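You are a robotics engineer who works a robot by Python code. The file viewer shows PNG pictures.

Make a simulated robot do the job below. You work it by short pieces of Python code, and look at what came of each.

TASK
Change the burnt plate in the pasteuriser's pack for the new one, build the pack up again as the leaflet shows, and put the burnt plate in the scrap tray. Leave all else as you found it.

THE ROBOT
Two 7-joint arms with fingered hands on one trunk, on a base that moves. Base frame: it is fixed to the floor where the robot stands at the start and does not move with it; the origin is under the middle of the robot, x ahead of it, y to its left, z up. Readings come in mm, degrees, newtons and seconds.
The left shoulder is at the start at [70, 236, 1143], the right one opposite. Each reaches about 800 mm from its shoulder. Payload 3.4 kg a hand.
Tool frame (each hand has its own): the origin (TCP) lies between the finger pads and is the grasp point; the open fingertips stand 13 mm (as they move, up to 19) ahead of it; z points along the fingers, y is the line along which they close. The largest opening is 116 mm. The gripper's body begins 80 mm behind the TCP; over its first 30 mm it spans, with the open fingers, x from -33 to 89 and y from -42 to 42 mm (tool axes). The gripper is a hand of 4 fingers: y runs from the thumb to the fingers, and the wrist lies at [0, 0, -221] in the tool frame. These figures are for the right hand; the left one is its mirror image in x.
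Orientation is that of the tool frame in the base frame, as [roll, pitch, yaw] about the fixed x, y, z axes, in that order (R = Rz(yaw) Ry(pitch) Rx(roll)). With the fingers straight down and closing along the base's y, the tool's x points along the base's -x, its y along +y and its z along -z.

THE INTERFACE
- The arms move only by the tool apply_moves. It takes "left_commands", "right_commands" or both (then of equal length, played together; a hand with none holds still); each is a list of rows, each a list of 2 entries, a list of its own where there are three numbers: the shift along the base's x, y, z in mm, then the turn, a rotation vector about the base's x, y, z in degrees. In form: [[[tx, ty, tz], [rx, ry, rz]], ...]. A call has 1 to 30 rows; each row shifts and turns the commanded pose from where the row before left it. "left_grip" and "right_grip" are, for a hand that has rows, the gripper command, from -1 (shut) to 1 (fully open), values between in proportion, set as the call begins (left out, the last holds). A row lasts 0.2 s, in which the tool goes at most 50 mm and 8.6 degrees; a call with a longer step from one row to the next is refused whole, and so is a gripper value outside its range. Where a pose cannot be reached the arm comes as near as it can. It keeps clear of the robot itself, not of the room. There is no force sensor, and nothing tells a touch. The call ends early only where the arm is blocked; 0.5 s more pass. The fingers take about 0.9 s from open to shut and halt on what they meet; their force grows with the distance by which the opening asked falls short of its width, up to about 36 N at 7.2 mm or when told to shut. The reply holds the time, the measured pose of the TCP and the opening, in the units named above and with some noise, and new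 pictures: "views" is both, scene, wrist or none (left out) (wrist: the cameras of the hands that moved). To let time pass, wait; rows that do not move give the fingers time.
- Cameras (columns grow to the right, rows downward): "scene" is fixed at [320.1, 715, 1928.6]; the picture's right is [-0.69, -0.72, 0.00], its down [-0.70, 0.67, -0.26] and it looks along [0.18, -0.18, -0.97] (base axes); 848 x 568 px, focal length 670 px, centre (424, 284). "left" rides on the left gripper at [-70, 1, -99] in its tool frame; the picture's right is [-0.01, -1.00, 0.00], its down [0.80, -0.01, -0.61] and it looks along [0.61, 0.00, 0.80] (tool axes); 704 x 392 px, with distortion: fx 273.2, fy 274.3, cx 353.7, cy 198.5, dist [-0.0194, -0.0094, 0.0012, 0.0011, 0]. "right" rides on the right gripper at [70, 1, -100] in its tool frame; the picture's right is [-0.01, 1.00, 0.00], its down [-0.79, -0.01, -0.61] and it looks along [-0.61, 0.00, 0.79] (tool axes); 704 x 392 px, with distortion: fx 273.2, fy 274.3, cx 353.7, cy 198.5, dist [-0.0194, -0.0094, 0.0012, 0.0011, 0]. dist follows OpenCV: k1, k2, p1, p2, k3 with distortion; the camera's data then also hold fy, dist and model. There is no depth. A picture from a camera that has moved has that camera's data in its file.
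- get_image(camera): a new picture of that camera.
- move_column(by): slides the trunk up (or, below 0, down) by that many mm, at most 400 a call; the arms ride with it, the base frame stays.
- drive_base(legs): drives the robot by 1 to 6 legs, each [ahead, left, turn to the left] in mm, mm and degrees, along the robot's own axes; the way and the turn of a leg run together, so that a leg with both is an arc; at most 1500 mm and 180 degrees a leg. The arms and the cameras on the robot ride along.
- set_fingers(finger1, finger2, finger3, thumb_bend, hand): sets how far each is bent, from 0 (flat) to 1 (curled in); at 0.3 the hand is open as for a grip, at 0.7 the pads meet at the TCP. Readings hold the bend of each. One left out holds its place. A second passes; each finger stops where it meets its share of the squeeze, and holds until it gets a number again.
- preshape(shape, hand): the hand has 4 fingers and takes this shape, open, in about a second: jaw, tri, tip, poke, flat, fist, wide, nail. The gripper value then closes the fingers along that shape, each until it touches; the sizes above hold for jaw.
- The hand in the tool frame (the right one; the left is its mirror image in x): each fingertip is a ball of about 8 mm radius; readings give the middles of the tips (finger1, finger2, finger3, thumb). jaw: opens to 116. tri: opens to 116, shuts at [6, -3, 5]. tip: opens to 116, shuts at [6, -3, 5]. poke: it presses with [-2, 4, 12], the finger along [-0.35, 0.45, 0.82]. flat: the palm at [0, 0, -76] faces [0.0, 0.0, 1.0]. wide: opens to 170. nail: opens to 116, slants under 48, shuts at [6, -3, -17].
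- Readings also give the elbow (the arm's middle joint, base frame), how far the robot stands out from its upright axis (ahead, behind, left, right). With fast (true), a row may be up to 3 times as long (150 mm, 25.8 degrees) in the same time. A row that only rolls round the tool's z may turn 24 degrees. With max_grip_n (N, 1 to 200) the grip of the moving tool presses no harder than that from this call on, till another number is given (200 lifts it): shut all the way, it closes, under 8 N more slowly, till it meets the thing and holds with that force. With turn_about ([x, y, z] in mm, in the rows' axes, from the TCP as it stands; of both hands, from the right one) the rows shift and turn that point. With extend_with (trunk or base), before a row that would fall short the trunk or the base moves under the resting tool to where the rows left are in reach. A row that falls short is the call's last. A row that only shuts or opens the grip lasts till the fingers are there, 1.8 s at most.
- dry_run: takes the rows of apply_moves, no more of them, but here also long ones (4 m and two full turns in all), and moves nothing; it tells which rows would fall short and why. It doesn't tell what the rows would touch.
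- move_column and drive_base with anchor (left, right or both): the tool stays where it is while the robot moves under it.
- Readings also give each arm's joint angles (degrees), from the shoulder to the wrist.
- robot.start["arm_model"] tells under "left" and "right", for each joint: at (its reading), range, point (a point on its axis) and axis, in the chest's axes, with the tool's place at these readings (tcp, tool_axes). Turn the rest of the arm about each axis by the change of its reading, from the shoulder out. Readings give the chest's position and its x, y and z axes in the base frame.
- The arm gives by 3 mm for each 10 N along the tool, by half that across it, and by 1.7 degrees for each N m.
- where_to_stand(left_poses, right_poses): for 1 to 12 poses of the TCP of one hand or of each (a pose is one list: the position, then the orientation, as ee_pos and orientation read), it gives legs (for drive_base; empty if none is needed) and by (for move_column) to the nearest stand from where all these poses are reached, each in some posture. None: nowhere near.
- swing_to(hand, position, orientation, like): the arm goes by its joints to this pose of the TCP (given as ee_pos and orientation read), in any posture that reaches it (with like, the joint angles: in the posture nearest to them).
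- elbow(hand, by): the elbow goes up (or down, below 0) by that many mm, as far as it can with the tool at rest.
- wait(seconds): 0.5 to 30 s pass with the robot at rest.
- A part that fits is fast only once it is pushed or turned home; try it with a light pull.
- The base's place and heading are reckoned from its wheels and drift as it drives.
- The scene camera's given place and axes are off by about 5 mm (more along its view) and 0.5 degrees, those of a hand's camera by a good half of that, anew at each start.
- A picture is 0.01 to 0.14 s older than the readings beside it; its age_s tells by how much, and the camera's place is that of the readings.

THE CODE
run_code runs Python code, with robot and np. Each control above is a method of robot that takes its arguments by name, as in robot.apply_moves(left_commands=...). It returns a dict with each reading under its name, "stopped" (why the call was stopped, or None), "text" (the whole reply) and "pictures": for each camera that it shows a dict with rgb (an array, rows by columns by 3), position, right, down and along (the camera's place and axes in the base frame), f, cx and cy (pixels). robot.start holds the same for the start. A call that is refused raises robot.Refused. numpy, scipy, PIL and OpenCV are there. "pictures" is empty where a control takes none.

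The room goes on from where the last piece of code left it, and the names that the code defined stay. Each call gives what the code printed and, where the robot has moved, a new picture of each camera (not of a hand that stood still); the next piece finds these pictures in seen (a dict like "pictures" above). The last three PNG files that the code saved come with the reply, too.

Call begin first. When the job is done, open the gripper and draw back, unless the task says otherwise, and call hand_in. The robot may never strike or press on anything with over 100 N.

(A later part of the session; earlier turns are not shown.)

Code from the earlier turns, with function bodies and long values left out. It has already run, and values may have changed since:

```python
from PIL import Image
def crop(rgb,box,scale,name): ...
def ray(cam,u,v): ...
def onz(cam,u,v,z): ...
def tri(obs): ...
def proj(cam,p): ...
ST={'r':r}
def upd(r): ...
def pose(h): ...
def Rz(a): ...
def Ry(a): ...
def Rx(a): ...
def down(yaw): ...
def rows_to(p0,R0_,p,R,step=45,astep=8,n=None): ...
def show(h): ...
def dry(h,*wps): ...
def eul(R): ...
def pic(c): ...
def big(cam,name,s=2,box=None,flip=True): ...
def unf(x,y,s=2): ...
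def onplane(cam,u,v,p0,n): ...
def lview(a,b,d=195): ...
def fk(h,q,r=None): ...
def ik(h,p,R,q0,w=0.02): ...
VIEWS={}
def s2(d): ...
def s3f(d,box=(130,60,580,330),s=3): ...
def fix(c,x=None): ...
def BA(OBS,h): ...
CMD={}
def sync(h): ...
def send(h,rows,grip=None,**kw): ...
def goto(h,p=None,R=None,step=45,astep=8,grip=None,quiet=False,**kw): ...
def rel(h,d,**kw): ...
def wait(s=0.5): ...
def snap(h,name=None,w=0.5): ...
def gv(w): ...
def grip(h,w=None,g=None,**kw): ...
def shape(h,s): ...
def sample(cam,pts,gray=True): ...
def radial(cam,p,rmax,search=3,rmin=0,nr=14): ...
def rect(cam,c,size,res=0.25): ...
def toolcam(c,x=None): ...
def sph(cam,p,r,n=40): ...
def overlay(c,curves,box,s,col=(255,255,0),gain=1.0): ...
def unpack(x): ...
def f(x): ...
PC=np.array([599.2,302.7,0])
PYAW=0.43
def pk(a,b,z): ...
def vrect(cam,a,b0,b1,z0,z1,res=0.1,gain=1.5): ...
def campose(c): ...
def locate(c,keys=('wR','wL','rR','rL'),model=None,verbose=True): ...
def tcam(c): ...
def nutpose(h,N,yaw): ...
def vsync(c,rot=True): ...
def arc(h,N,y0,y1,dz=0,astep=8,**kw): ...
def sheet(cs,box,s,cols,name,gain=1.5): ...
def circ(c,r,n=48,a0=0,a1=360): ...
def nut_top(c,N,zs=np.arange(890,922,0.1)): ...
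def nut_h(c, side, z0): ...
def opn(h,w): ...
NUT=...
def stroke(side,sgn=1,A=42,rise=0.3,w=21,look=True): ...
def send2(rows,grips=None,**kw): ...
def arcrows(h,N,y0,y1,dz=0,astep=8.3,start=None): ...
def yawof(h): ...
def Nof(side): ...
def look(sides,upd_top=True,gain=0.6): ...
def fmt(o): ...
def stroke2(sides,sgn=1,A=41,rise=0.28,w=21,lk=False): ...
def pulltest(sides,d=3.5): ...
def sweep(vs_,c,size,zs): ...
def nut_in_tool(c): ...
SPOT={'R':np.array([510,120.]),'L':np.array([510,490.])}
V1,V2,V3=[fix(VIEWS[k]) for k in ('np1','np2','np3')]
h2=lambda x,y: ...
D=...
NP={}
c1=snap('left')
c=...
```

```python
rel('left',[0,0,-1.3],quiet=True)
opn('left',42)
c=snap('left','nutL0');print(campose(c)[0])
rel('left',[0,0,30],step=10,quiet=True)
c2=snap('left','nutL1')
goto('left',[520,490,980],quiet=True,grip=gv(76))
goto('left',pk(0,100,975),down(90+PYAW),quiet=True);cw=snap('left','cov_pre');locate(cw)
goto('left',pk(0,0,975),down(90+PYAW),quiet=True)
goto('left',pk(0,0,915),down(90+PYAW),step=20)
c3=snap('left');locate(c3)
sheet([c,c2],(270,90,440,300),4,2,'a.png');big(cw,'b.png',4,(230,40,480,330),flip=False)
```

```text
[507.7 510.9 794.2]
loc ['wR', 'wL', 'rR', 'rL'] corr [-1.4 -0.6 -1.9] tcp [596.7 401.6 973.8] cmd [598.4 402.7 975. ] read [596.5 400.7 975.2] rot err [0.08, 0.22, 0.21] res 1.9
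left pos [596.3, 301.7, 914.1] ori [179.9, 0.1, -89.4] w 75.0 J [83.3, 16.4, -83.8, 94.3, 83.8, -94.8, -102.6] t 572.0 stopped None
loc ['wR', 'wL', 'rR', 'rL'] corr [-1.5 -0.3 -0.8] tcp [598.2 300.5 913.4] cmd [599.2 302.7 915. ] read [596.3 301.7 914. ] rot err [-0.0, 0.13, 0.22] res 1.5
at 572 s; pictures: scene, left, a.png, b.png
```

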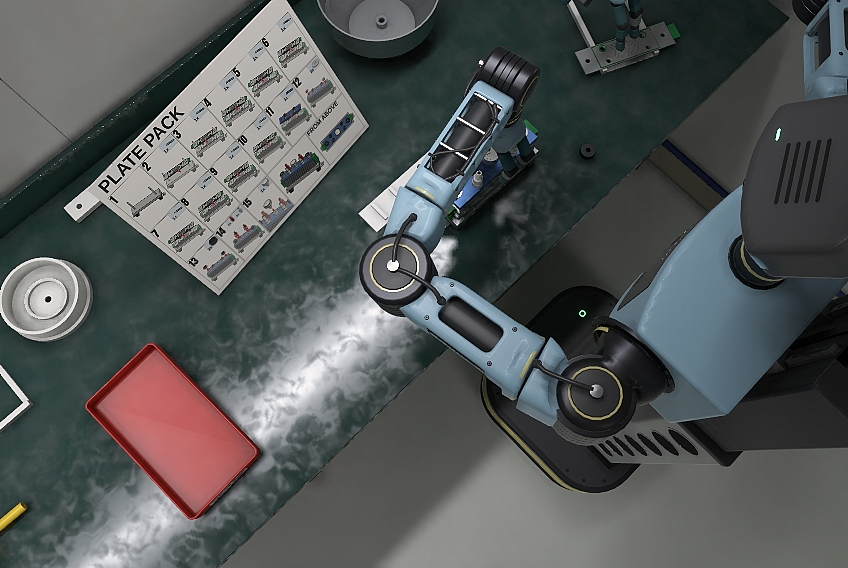

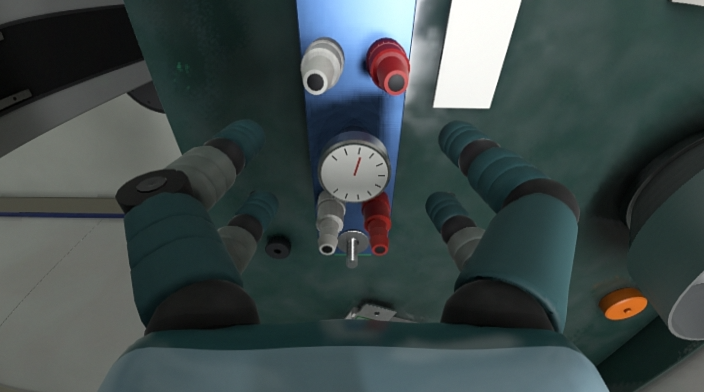

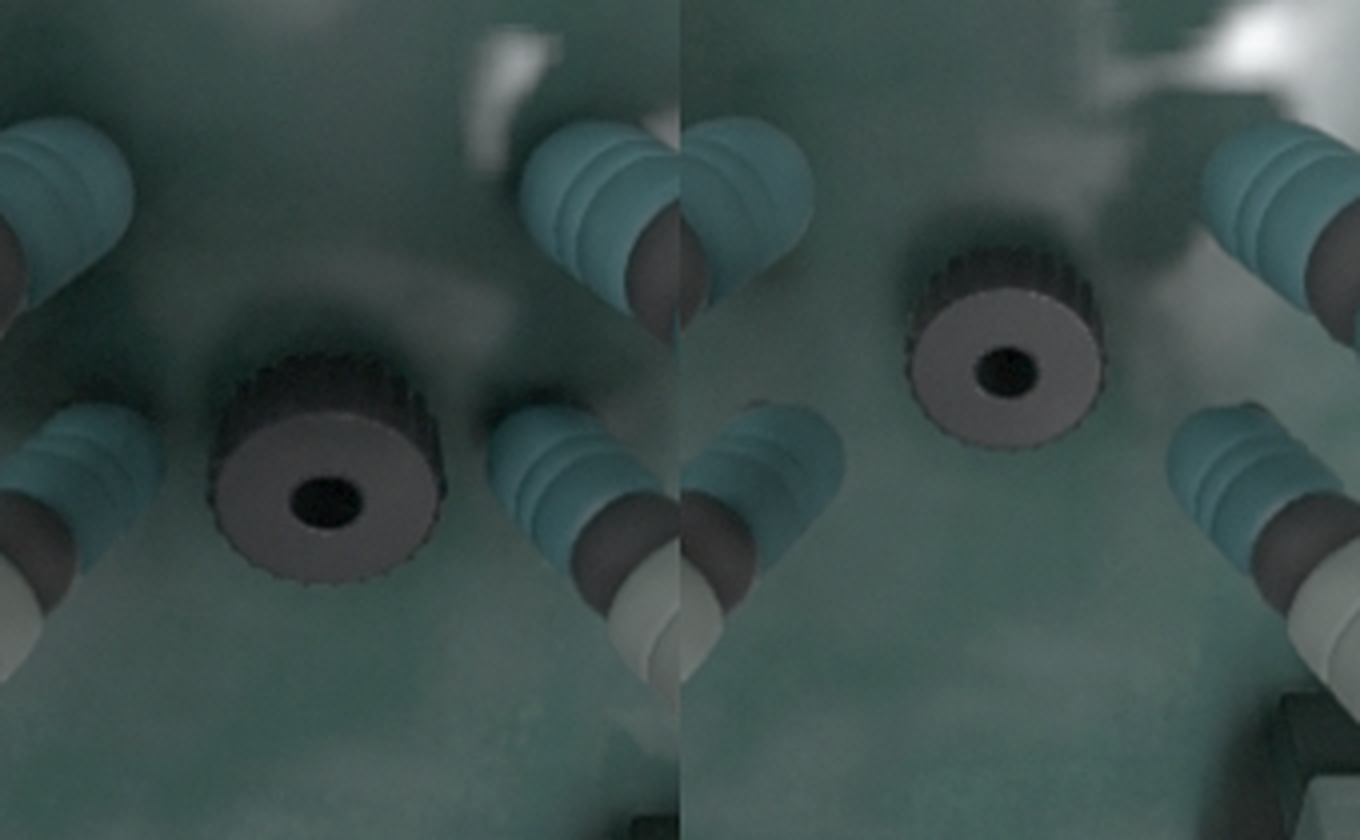

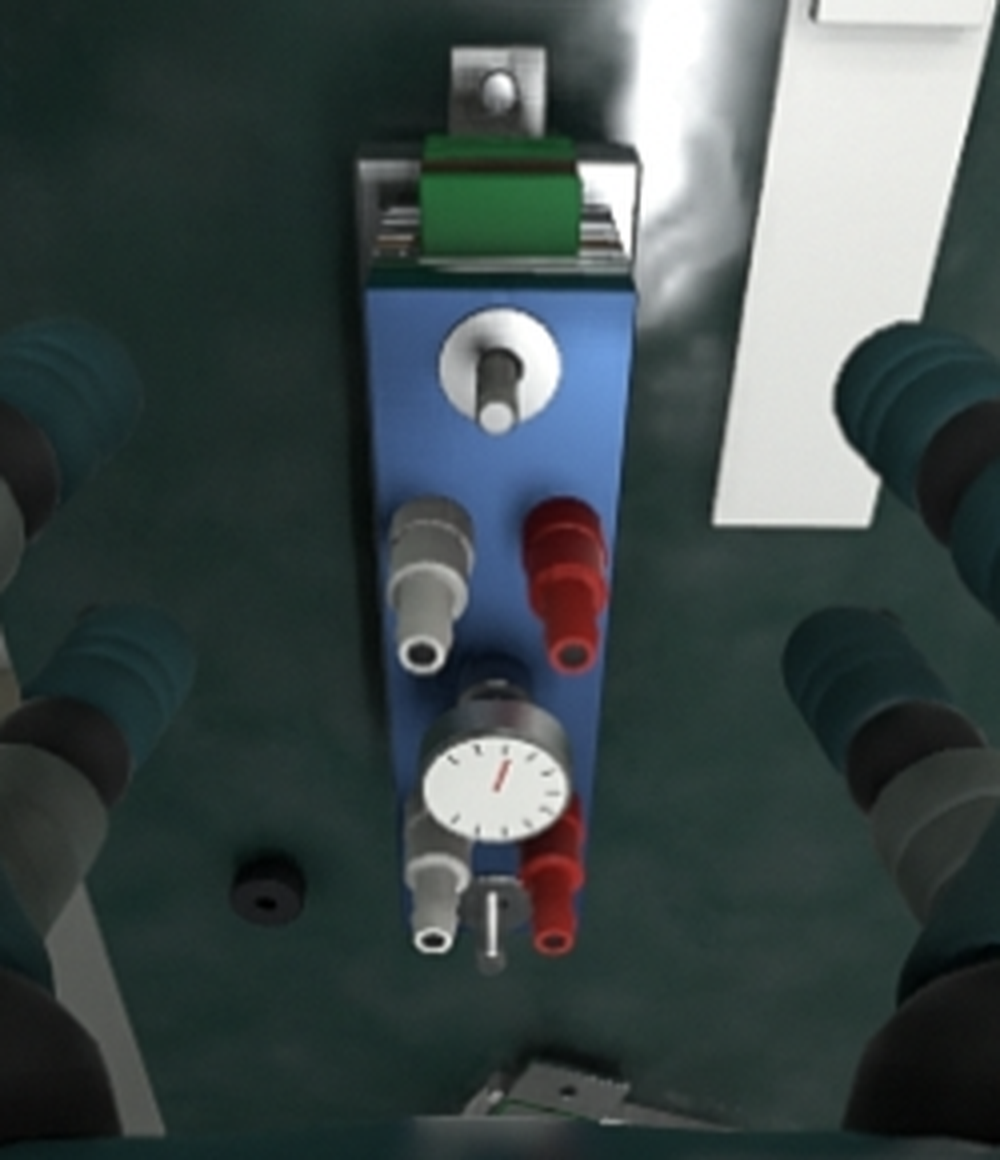

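```python
vsync(c3)
OBSR=(np.array([492,302,885.]),Ry(-27)*down(0))
goto('right',[600,0,950],down(-30),quiet=True)
goto('right',[480,120,950],down(0),quiet=True);shape('right','wide')
goto('right',[440,302,950],down(0),quiet=True)
goto('right',*OBSR)
goto('left',pk(0,0,876.8),down(90+PYAW),step=12)
c=snap('left');locate(c);o=snap('right','ob1');locate(o,('wR','wL','rR','rL'))
big(o,'a.png',3,(150,110,560,345))
```

```text
right pos [491.7, 304.3, 883.0] ori [-179.5, 26.6, -179.7] w 166.9 J [85.8, 14.8, -100.2, 130.9, 55.9, -97.0, 27.0] t 581.2 stopped None
left pos [597.6, 304.3, 877.2] ori [179.9, 0.0, -89.3] w 75.0 J [79.9, 17.0, -86.3, 93.9, 80.3, -91.4, -103.4] t 582.5 stopped None
loc ['wL', 'rL'] corr [-0.3 -2.1 -0.3] tcp [598.8 304.5 876.8] cmd [599.2 302.7 876.8] read [597.6 304.5 877. ] rot err [-0.03, 0.21, 0.3] res 2.1
loc [] corr [0. 0. 0.] tcp [493.4 304.2 882.6] cmd [492. 302. 885.] read [492.1 304.5 882.8] rot err [-0.38, 0.48, 0.06] res 0.0
at 583 s; pictures: scene, right, left, a.png
```

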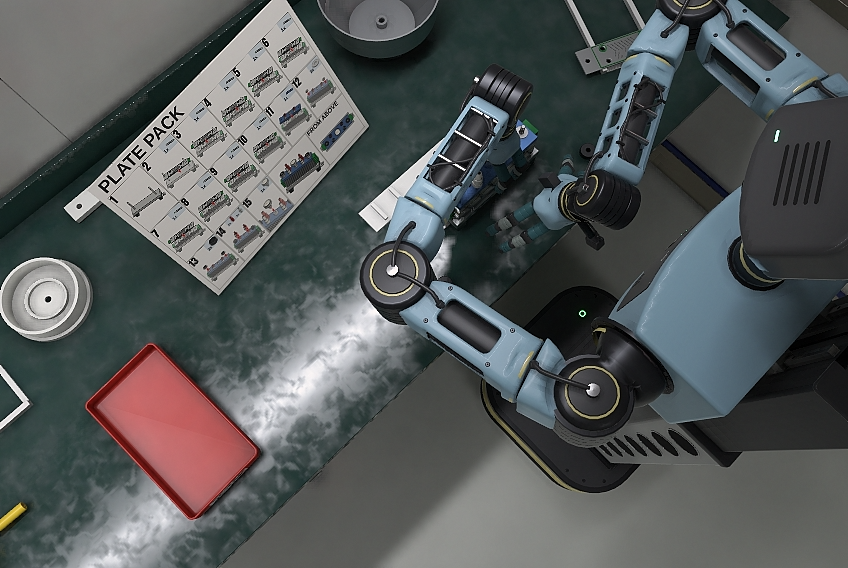

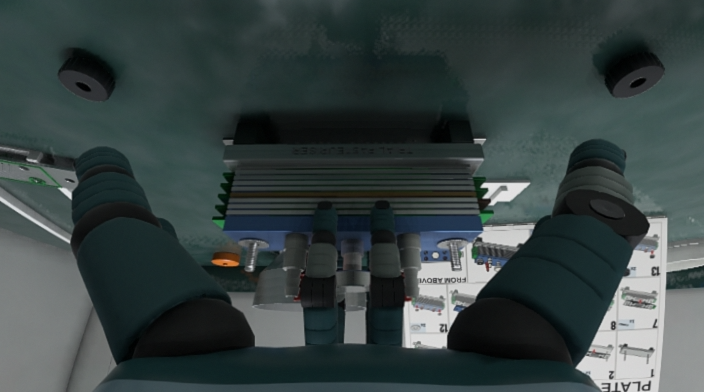

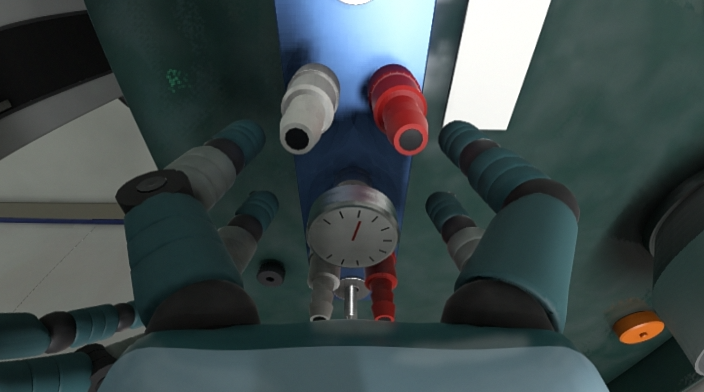

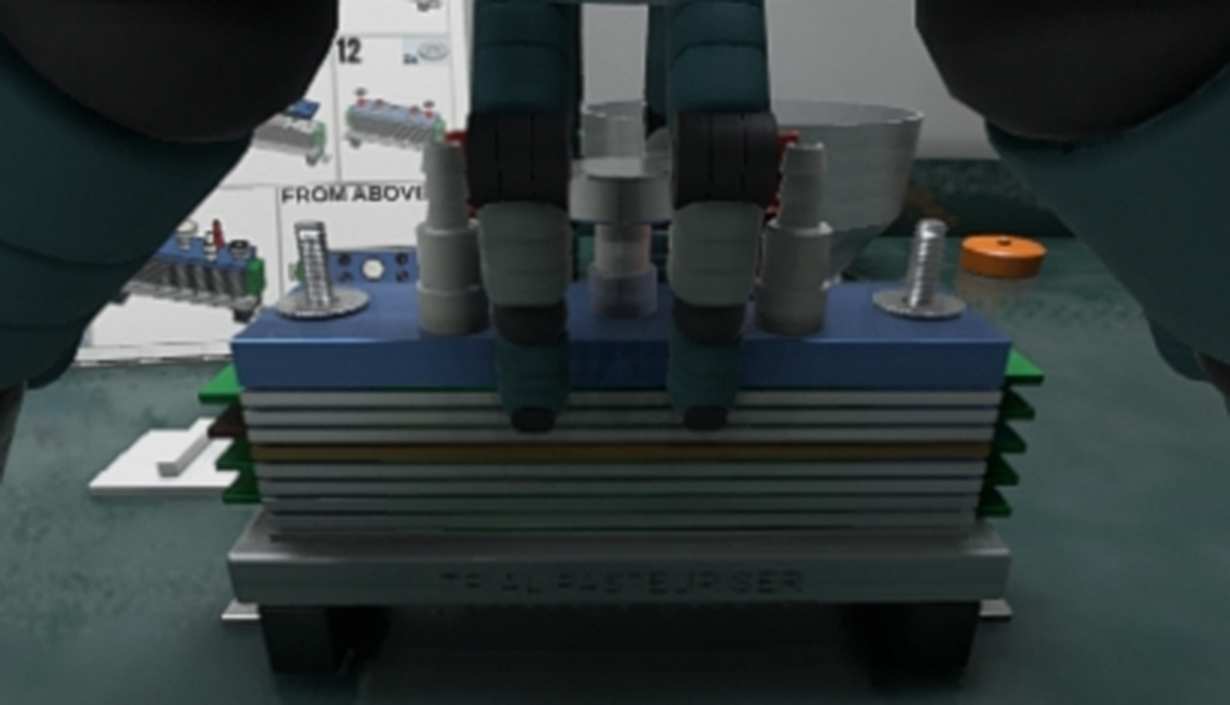

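```python
rel('left',[0.3,-1.6,0],quiet=True)
grip('left',60);grip('left',43);wait(0.5)
cg=snap('left','cov_grip');locate(cg);print(ST['r']['left_fingertips'],ST['r']['left_grip_width'])
og=snap('right','cov_grip_o',w=0)
rel('left',[0,0,5],step=2.5)
c=snap('left');print(campose(c)[0],ST['r']['left_fingertips']);o=snap('right',w=0)
def osheet(cs,name,box=(190,150,520,300),s=4,gain=1.3):
    ims=[np.rot90((255*(c['rgb'][box[1]:box[3],box[0]:box[2]]/255.)**(1/gain)).astype(np.uint8),2) for c in cs]
    im=np.vstack(ims);Image.fromarray(im).resize((int(im.shape[1]*s),int(im.shape[0]*s)),Image.LANCZOS).save(name)
osheet([og,o],'a.png')
```

```text
left w 60.2 tips [[-18.9, 37.8, 5.3], [19.7, 38.6, 4.4], [18.9, -38.7, 5.1], [-19.2, -37.5, 4.1]] bend [0.49, 0.49, 0.49, 0.49] pos [598.0, 303.8, 877.5]
left w 47.4 tips [[-19.3, 31.4, 4.3], [19.1, 30.5, 4.1], [19.1, -29.6, 3.5], [-18.9, -30.8, 3.1]] bend [0.54, 0.54, 0.55, 0.53] pos [598.1, 303.8, 877.0]
loc ['wL', 'rL'] corr [-0.1 -1.6 -0.7] tcp [599.7 303.7 876.8] cmd [599.5 301.1 876.8] read [598.1 303.8 877. ] rot err [-0.04, 0.19, 0.18] res 1.6
[[-19.3, 31.4, 4.3], [19.1, 30.5, 4.1], [18.8, -31.0, 3.9], [-18.9, -31.1, 4.1]] 47.4
left pos [598.7, 305.0, 881.2] ori [179.8, 0.1, -89.3] w 47.4 J [80.2, 16.8, -85.9, 93.8, 80.6, -91.9, -103.5] t 588.8 stopped None
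[599.7 305.7 882.1] [[-19.3, 31.4, 4.3], [19.1, 30.5, 4.1], [18.8, -31.0, 3.9], [-18.9, -31.1, 4.1]]
at 589 s; pictures: scene, left, a.png
```

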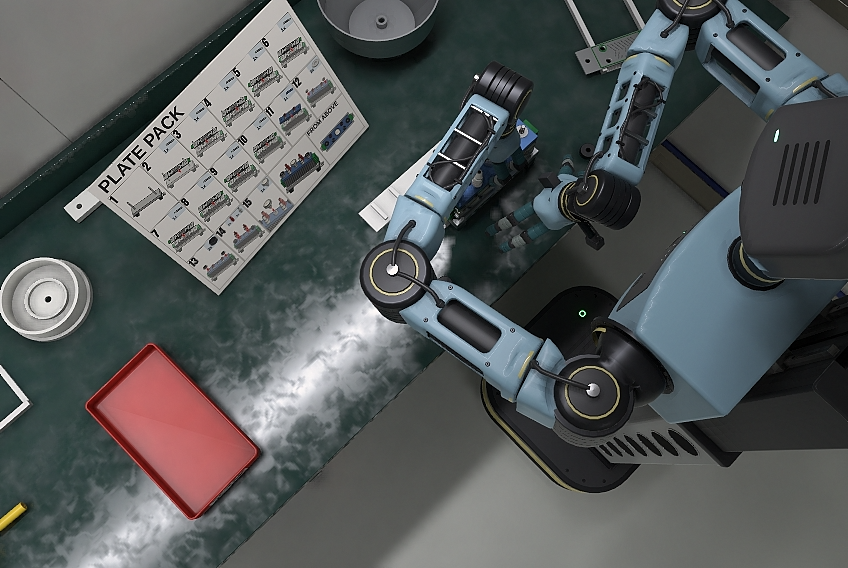

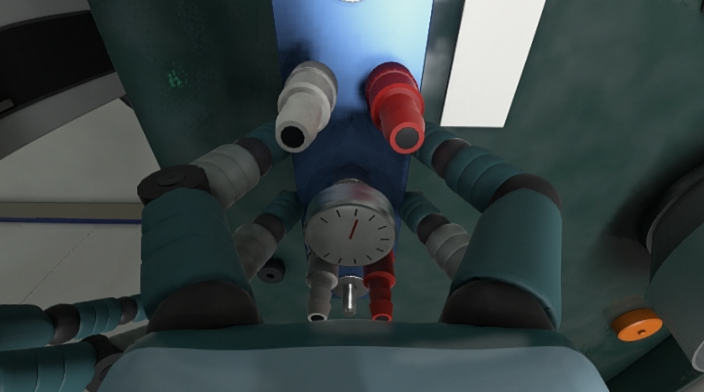

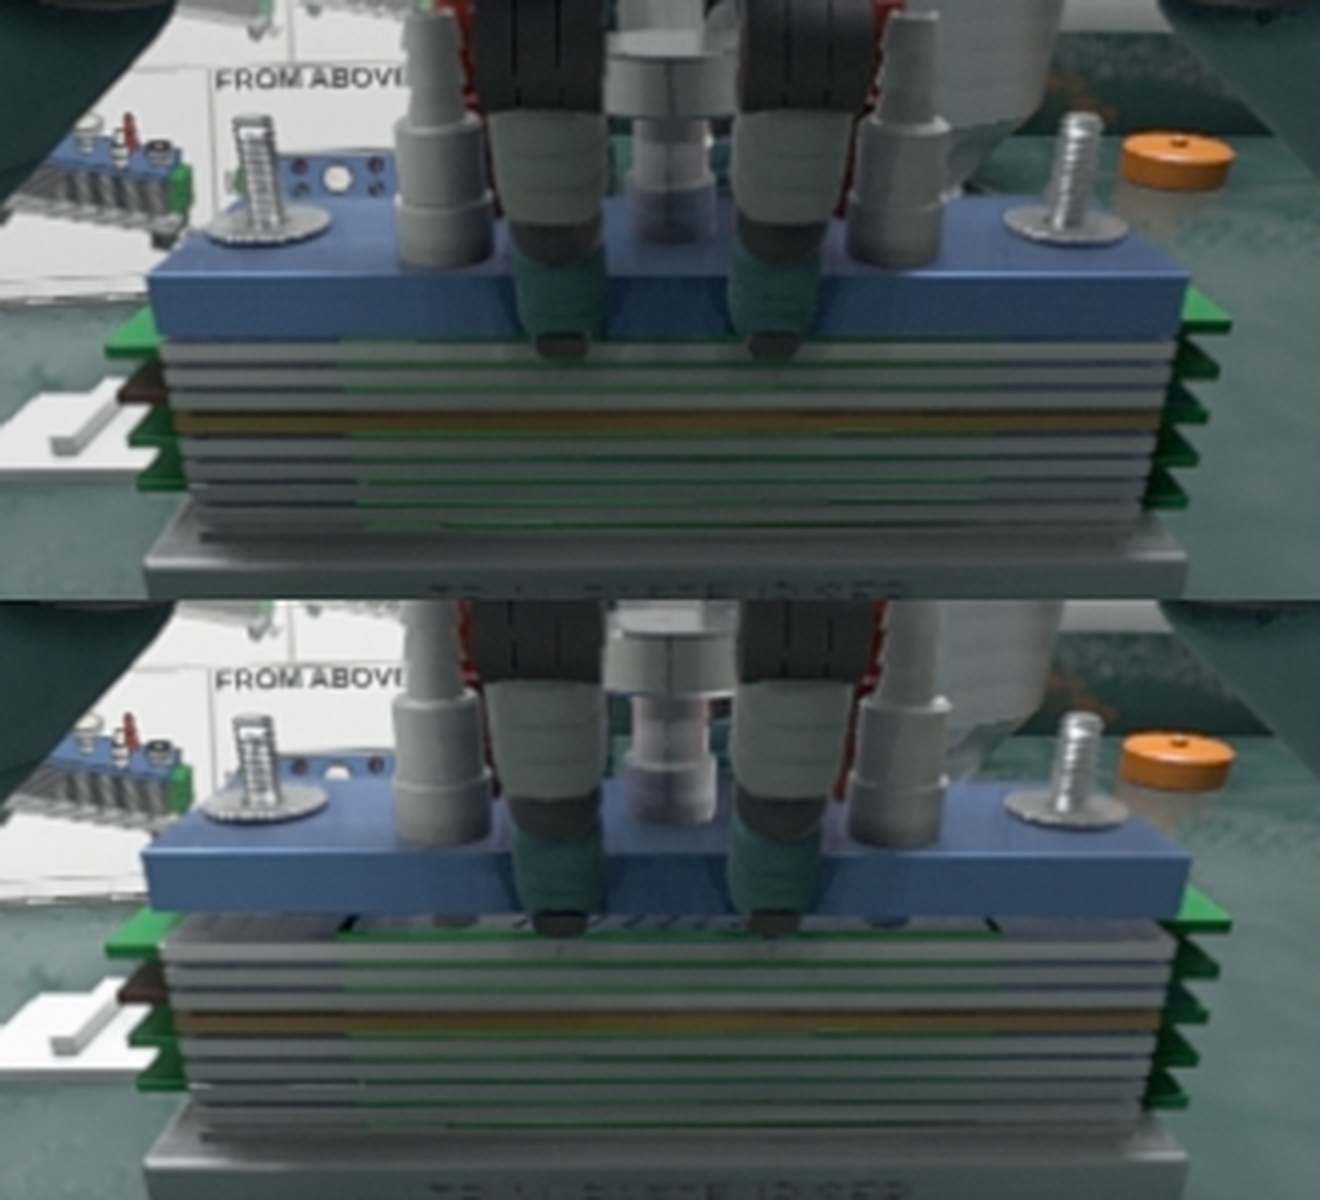

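```python
os_=[];cs=[]
for dz in (14,12,13):
    rel('left',[0,0,dz],step=2.5,quiet=True)
    c=snap('left');o=snap('right',w=0);print(campose(c)[0],CMD['left'][0],ST['r']['left_orientation']);os_.append(o);cs.append(c)
VIEWS['cov_up']=cs[-1];VIEWS['cov_up_o']=os_[-1]
osheet(os_,'a.png',box=(190,190,520,330),s=4)
```

```text
[600.2 305.3 896.1] [599.5 301.1 895.8] [179.8, 0.0, -89.3]
[599.4 305.2 907.8] [599.5 301.1 907.8] [179.8, 0.1, -89.3]
[599.4 303.7 922.7] [599.5 301.1 920.8] [179.9, 0.0, -89.2]
at 596 s; pictures: scene, left, a.png
```

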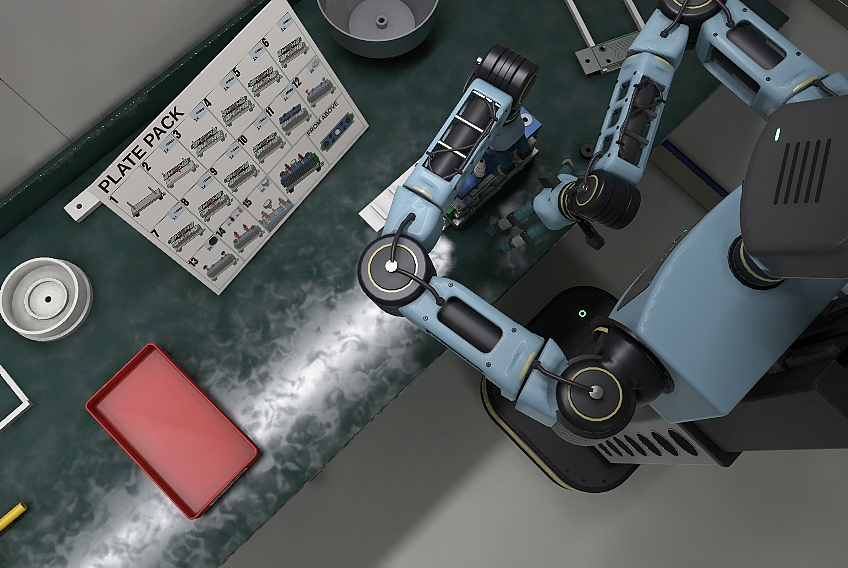

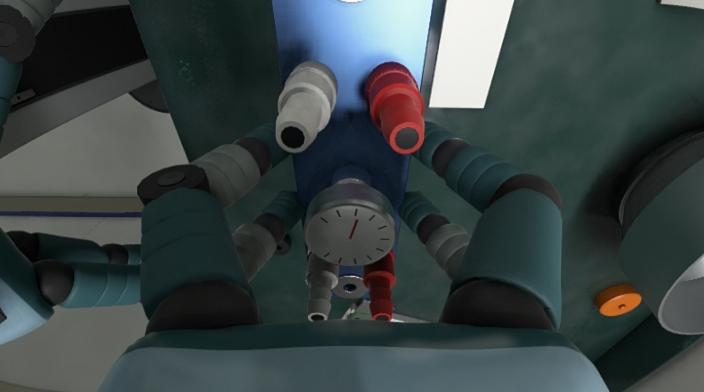

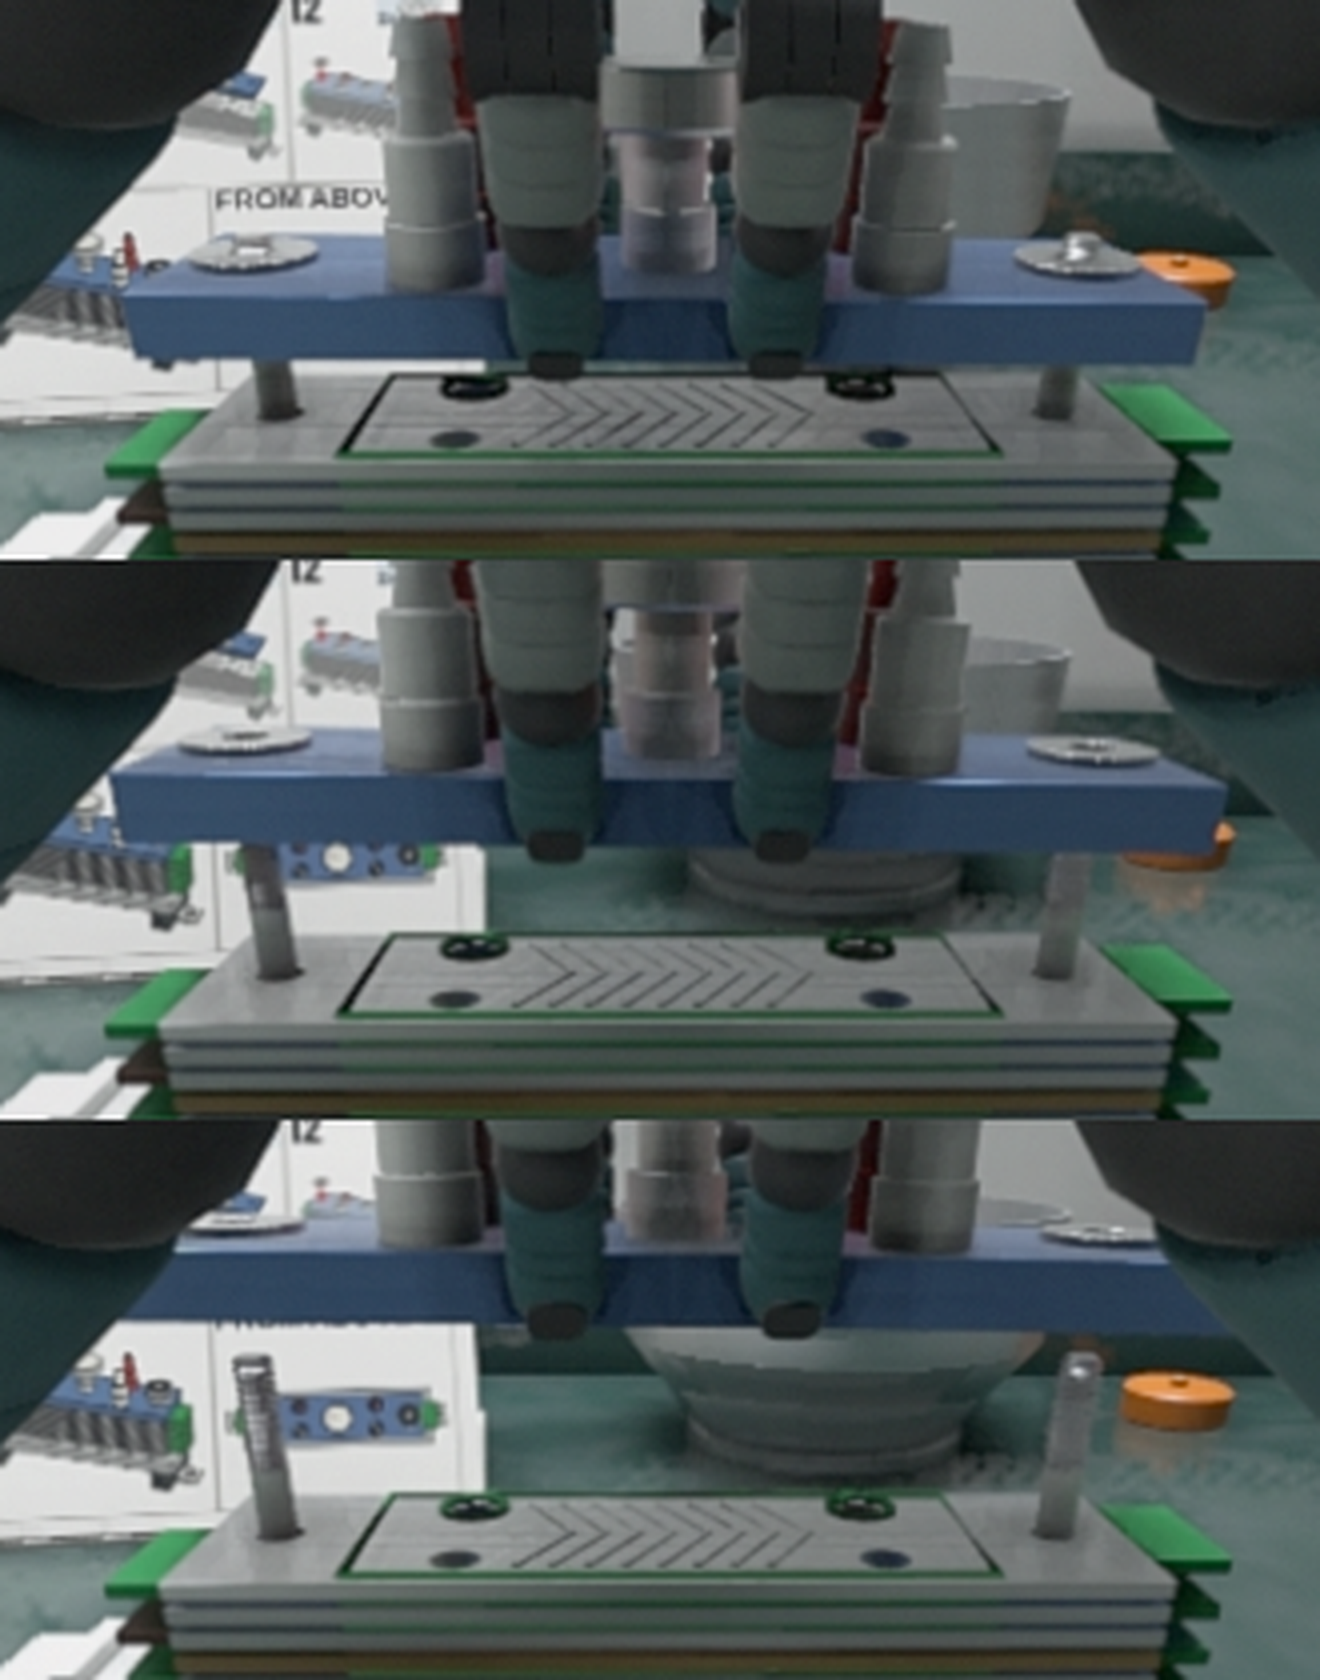

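```python
def smooth(h,p,R=None,vmax=25,amax=7,**kw):
    p0,R0_=CMD[h];R=R0_ if R is None else R
    d=np.array(p,float)-p0;w=(R*R0_.inv()).as_rotvec(degrees=True)
    n=int(max(2,np.ceil(1.5*max(np.linalg.norm(d)/vmax,np.linalg.norm(w)/amax))))
    t=np.linspace(0,1,n+1);s=np.diff(3*t**2-2*t**3)
    return send(h,[[(d*k).tolist(),(w*k).tolist()] for k in s],**kw)
rel('left',[0,0,12],step=5,quiet=True)
goto('right',OBSR[0]+[-25,-40,20],quiet=True)
COV=np.array([590,680.])
smooth('left',np.r_[COV,932.8]);show('left')
smooth('left',np.r_[COV,803],vmax=15);c=snap('left');print(campose(c)[0],CMD['left'][0])
for z in (797,795,793.5):
    goto('left',np.r_[COV,z],step=2,quiet=True);c=snap('left');print(z,campose(c)[0],c['tp'],ST['r']['left_orientation'],ST['r']['left_fingertips'])
```

```text
left pos [589.0, 682.1, 933.5] ori [179.9, 0.0, -89.2] w 47.4 J [78.4, 78.8, -75.4, 108.3, 88.8, -93.7, -150.7] t 603.4 stopped None
[589.  682.4 804.6] [590. 680. 803.]
797 [590.2 682.9 796.9] [588.4 682.3 798.9] [179.9, 0.0, -89.2] [[-19.3, 31.4, 4.3], [19.1, 30.5, 4.1], [18.8, -31.0, 3.9], [-18.9, -31.1, 4.1]]
795 [590.2 683.5 795.7] [590.4 683.2 796.9] [179.9, 0.0, -89.2] [[-19.3, 31.4, 4.3], [19.1, 30.5, 4.1], [18.8, -31.0, 3.9], [-18.9, -31.1, 4.1]]
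793.5 [590.9 683.  794.8] [589.8 682.4 794.8] [179.9, 0.0, -89.2] [[-19.3, 31.4, 4.3], [19.1, 30.5, 4.1], [18.8, -31.0, 3.9], [-18.9, -31.1, 4.1]]
at 611 s; pictures: scene, right, left
```

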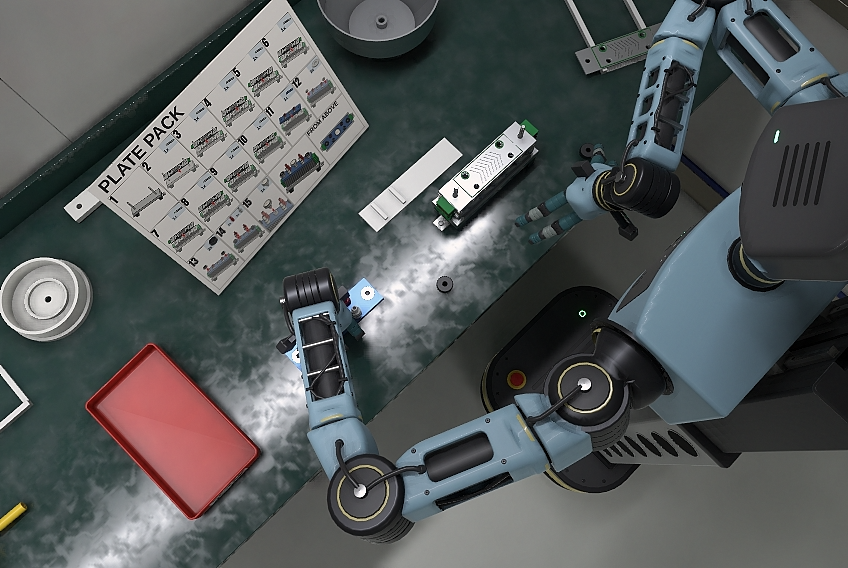

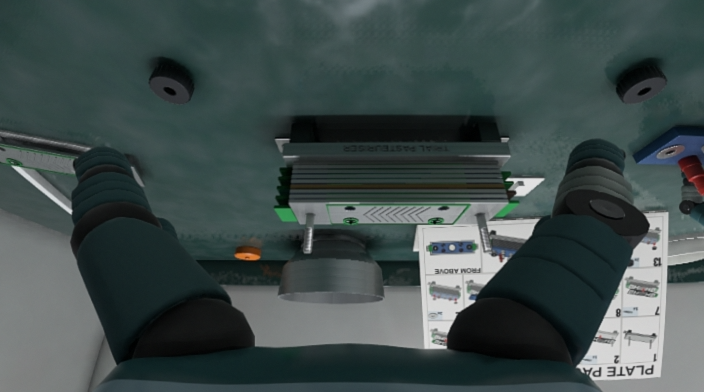

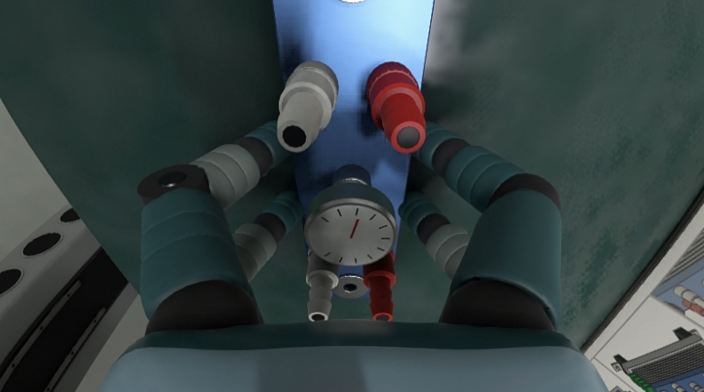

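```python
rel('left',[0,0,-1],quiet=True);c=snap('left');print(campose(c)[0])
grip('left',50);grip('left',58);opn('left',74)
c=snap('left','cov_rel');print(campose(c)[0])
rel('left',[0,0,70],step=15,quiet=True)
goto('left',[560,683,900],down(180),quiet=True);c=snap('left','cov_t1')
Image.fromarray(rect(fix(c),[590,683,793.6],(80,220),0.15)).save('a.png')
```

```text
[591.6 682.2 793.8]
left w 50.5 tips [[-19.0, 33.4, 5.4], [19.5, 32.8, 4.2], [18.6, -33.3, 4.4], [-19.5, -33.1, 4.9]] bend [0.53, 0.53, 0.53, 0.52] pos [589.4, 681.9, 793.1]
left w 57.2 tips [[-19.2, 36.9, 4.7], [18.9, 37.4, 4.3], [19.3, -37.2, 4.4], [-19.3, -37.7, 4.2]] bend [0.5, 0.5, 0.5, 0.49] pos [589.2, 681.9, 793.1]
[591.8 682.3 793.9]
at 620 s; pictures: scene, left, a.png
```

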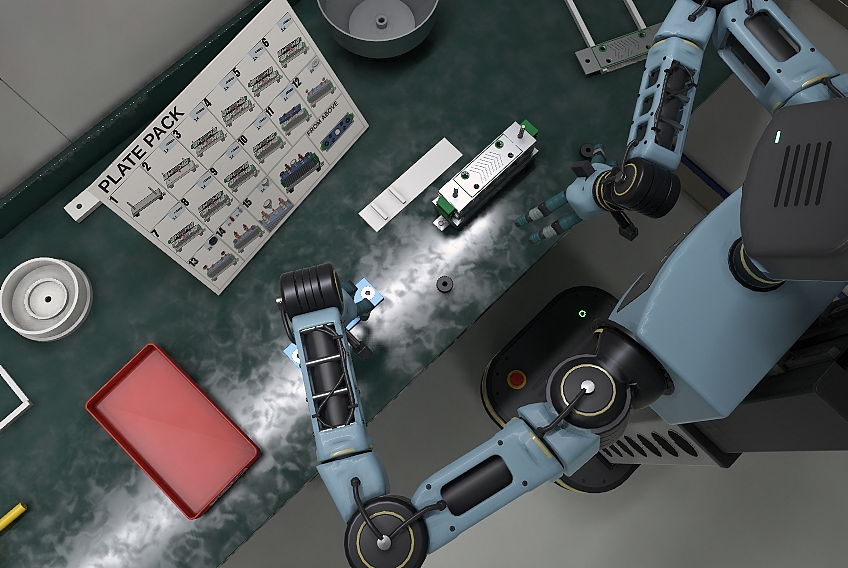

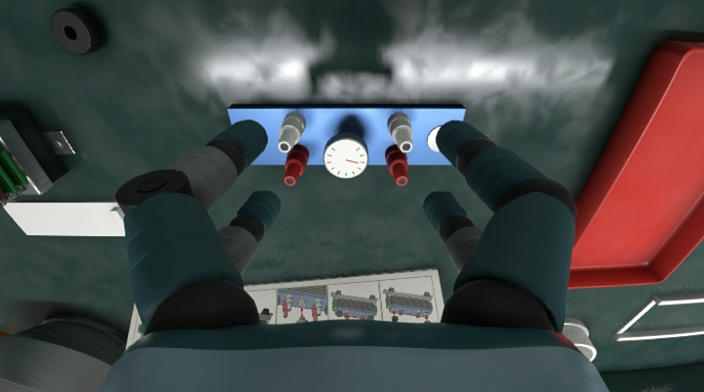

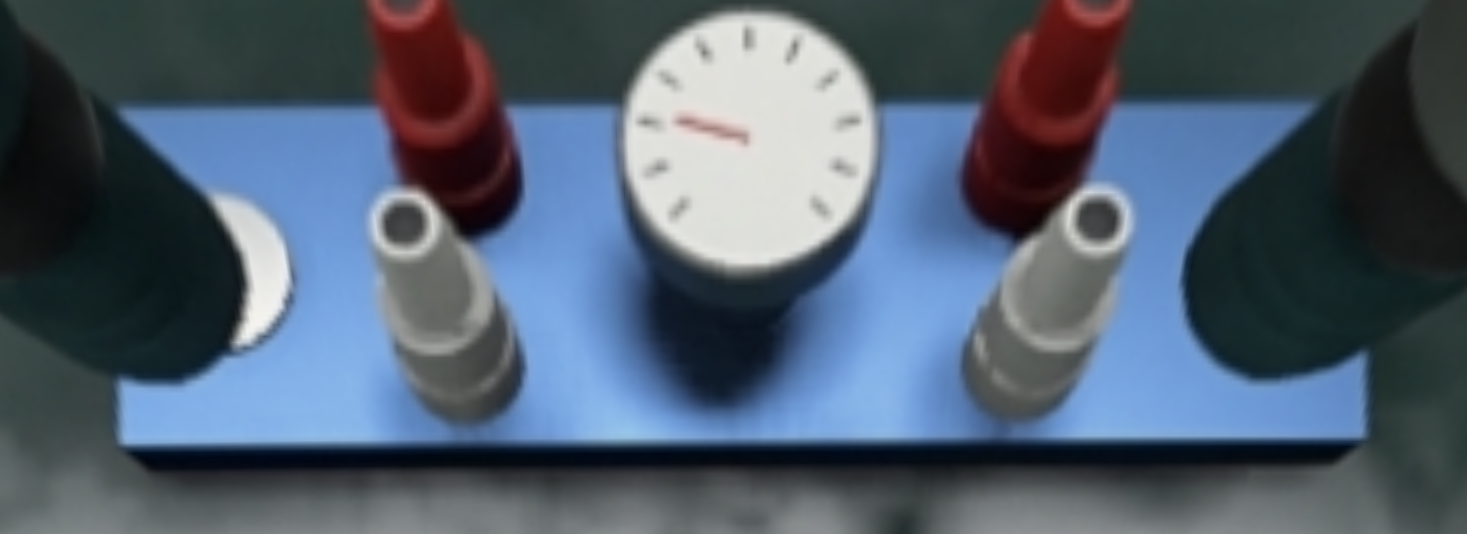

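```python
goto('right',[470,150,980],down(20),quiet=True);shape('right','jaw')
goto('right',pk(0,-100,960),down(90+PYAW),grip=gv(72),quiet=True);snap('right','p9a')
goto('right',pk(0,0,950),quiet=True);snap('right','p9b')
goto('right',pk(0,0,910),step=15);snap('right','p9c')
OBSL=(np.array([487,302,885.]),Ry(-27)*down(180))
goto('left',[500,560,960],down(180),quiet=True);shape('left','wide')
goto('left',[440,400,950],quiet=True)
t=dry('left',OBSL)
big(VIEWS['p9c'],'a.png',3,(150,0,560,345),flip=False);big(VIEWS['p9a'],'b.png',3,(150,0,560,345),flip=False)
```

```text
right pos [597.5, 400.9, 844.5] ori [-179.0, 22.6, -106.0] w 72.3 J [82.6, 14.5, -99.2, 95.4, 76.4, -57.6, -79.2] t 627.9 stopped None
every row is in reach
left fingertips at the last pose, as now bent (base frame): [[465.0, 208.0, 889.0], [499.0, 209.0, 906.0], [499.0, 398.0, 907.0], [466.0, 395.0, 888.0]]
at 632 s; pictures: scene, right, left, a.png, b.png
```

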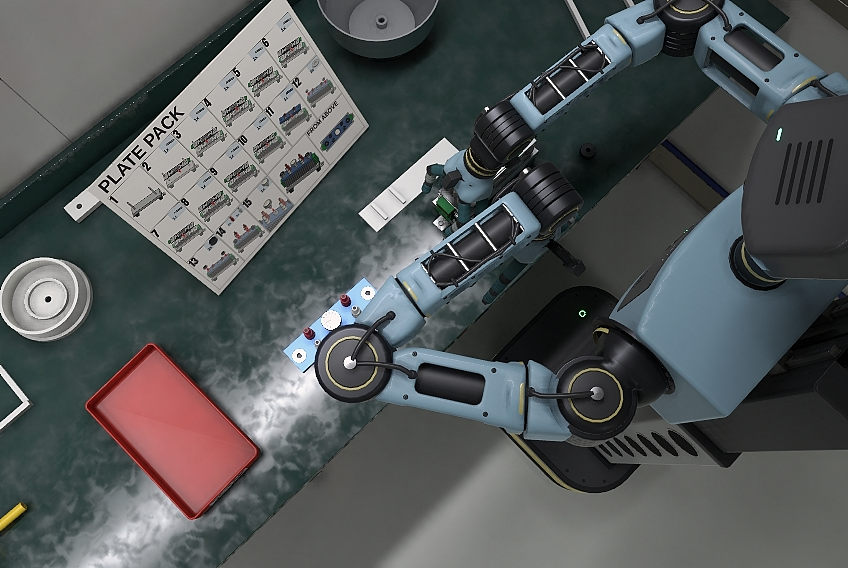

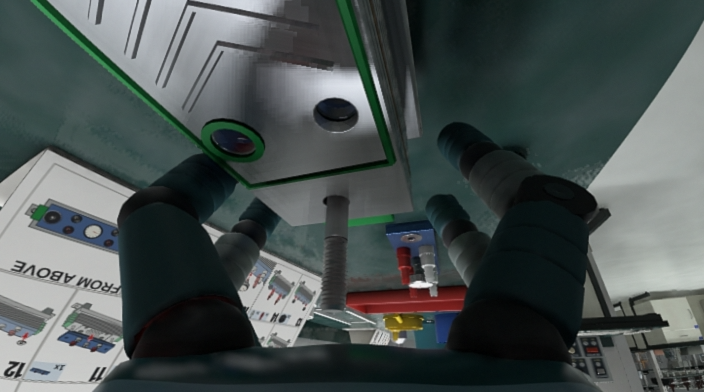

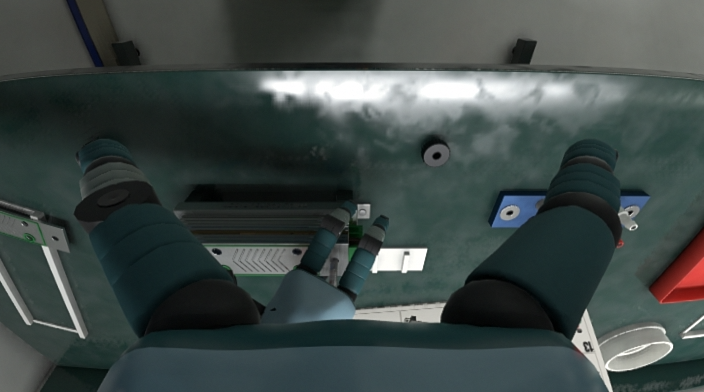

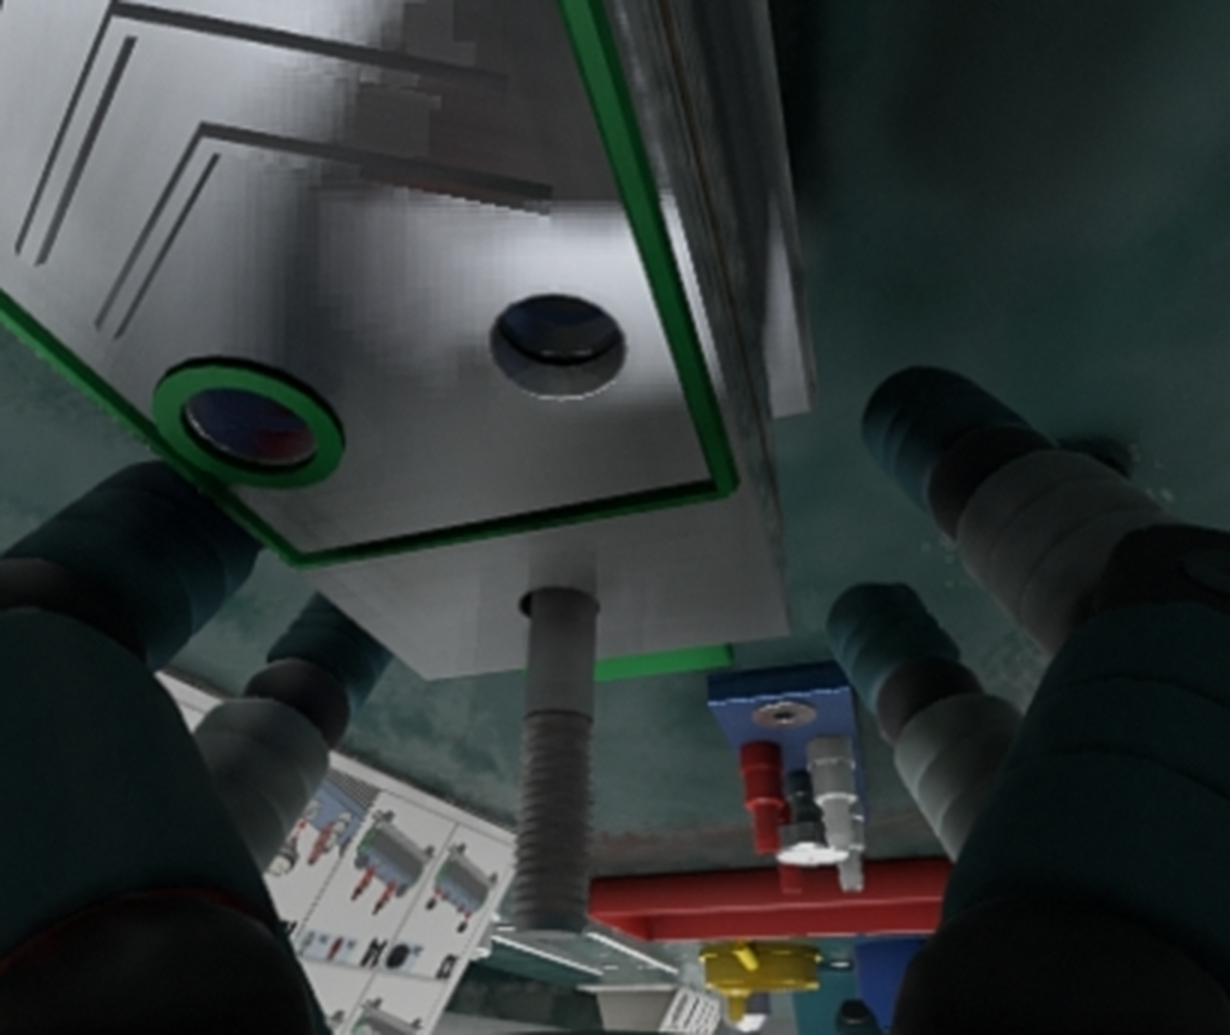

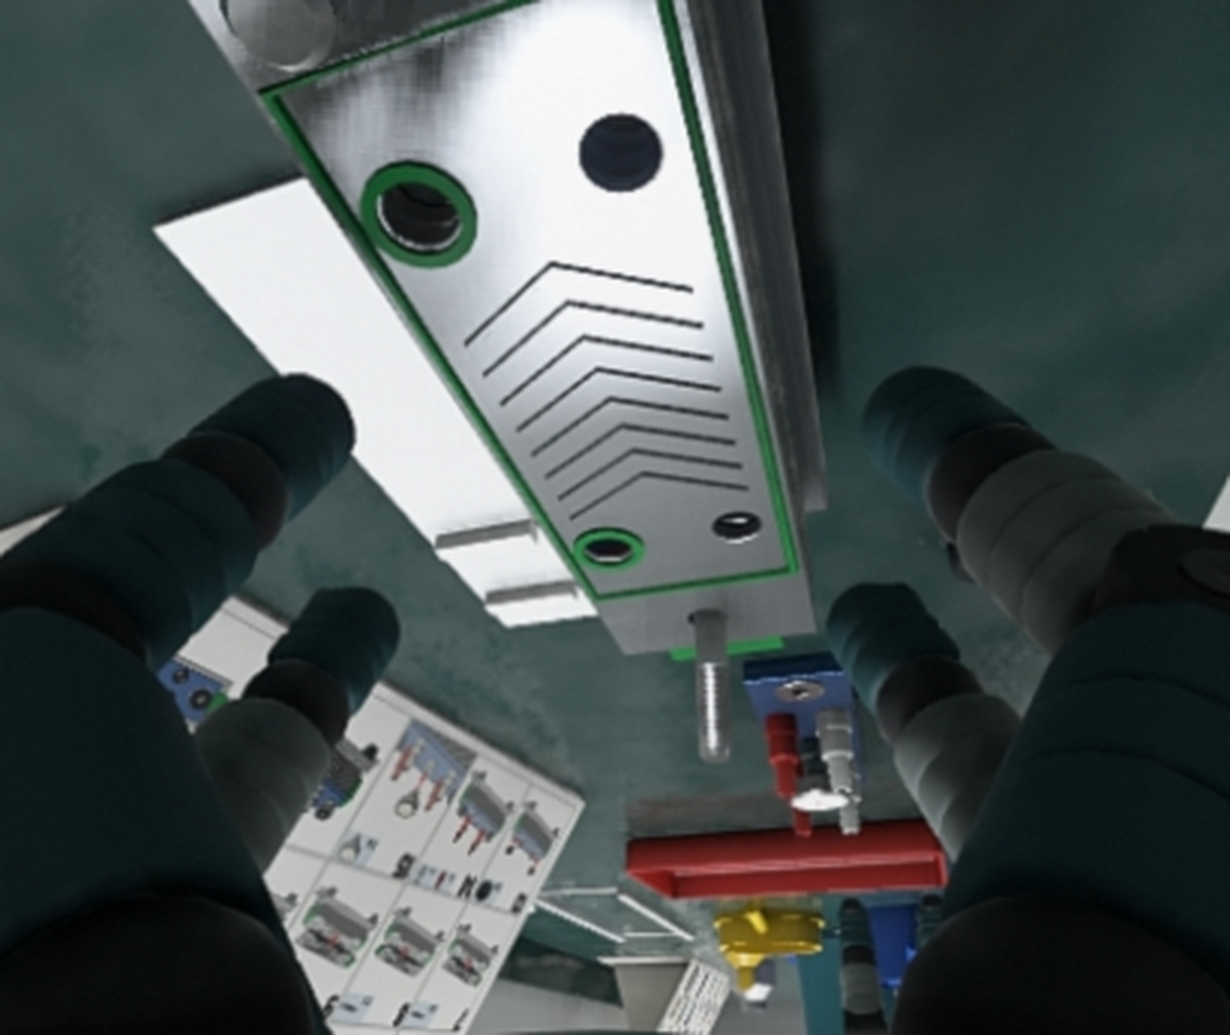

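```python
r=wait(0.5);print(r['text'])
for k in ('p9a','p9b','p9c'):
    c=VIEWS[k];print(k,c['tp'],eul(c['tR']),c['r']['right_joint angles'])
p,R=pose('right')
for t in r['right_fingertips']: print('tip',p+R.apply(t), Rz(-PYAW).apply(p+R.apply(t)-PC))
print(CMD['right'][0],CMD['left'][0])
```

```text
time: 632.7
left_ee_pos: [438.4, 402.4, 949.9]
left_orientation: [180.0, -0.2, 0.1]
left_grip_width: 168.3
left_shape: wide
left_bend: [0.0, 0.0, 0.0, 0.07]
left_fingertips: [[-18.4, 95.2, -14.7], [19.1, 93.6, -14.0], [19.4, -95.2, -14.1], [-18.3, -92.3, -11.7]]
left_joint angles: [84.2, 42.1, -79.3, 140.9, 92.3, -97.7, 8.1]
left_elbow: [449.0, 699.7, 1129.2]
right_ee_pos: [597.4, 400.6, 844.5]
right_orientation: [-179.0, 22.6, -106.0]
right_grip_width: 72.3
right_shape: jaw
right_bend: [0.45, 0.45, 0.46, 0.45]
right_fingertips: [[18.9, 45.0, 4.6], [-19.3, 44.4, 4.6], [-19.2, -44.1, 4.7], [19.2, -43.4, 4.6]]
right_joint angles: [82.6, 14.4, -99.2, 95.4, 76.4, -57.6, -79.1]
right_elbow: [502.5, 27.3, 1108.4]
trunk travel left (down, up): [-652.0, 288.0]
robot x, y, heading: [159.4, 299.7, 0.4]
stands out: [504.0, 263.0, 465.0, 334.0]
chest position: [164.3, 300.9, 1148.2]
chest axes: [[1.0, 0.0094, -0.0027], [-0.0094, 1.0, -0.0007], [0.0027, 0.0007, 1.0]]
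p9a [596.5 301.1 895.8] [-178.9, 22.800000000000008, -105.89999999999999] [88.4, 35.7, -96.4, 112.1, 83.1, -60.9, -85.7]
p9b [597.7 399.8 886.2] [-179.0, 22.600000000000005, -105.99999999999997] [86.7, 15.4, -96.4, 97.6, 80.6, -61.0, -79.2]
p9c [597.4 400.9 844.4] [-179.0, 22.600000000000005, -105.99999999999997] [82.6, 14.5, -99.2, 95.4, 76.4, -57.6, -79.2]
tip [550.  398.2 832.3] [-48.5  95.9 832.3]
tip [560.3 431.9 847. ] [-37.9 129.5 847. ]
tip [645.2 406.9 848.3] [ 46.7 103.9 848.3]
tip [634.7 373.  833.6] [ 36.   70.  833.6]
[599.2 302.7 910. ] [440. 400. 950.]
at 633 s; pictures: scene
```

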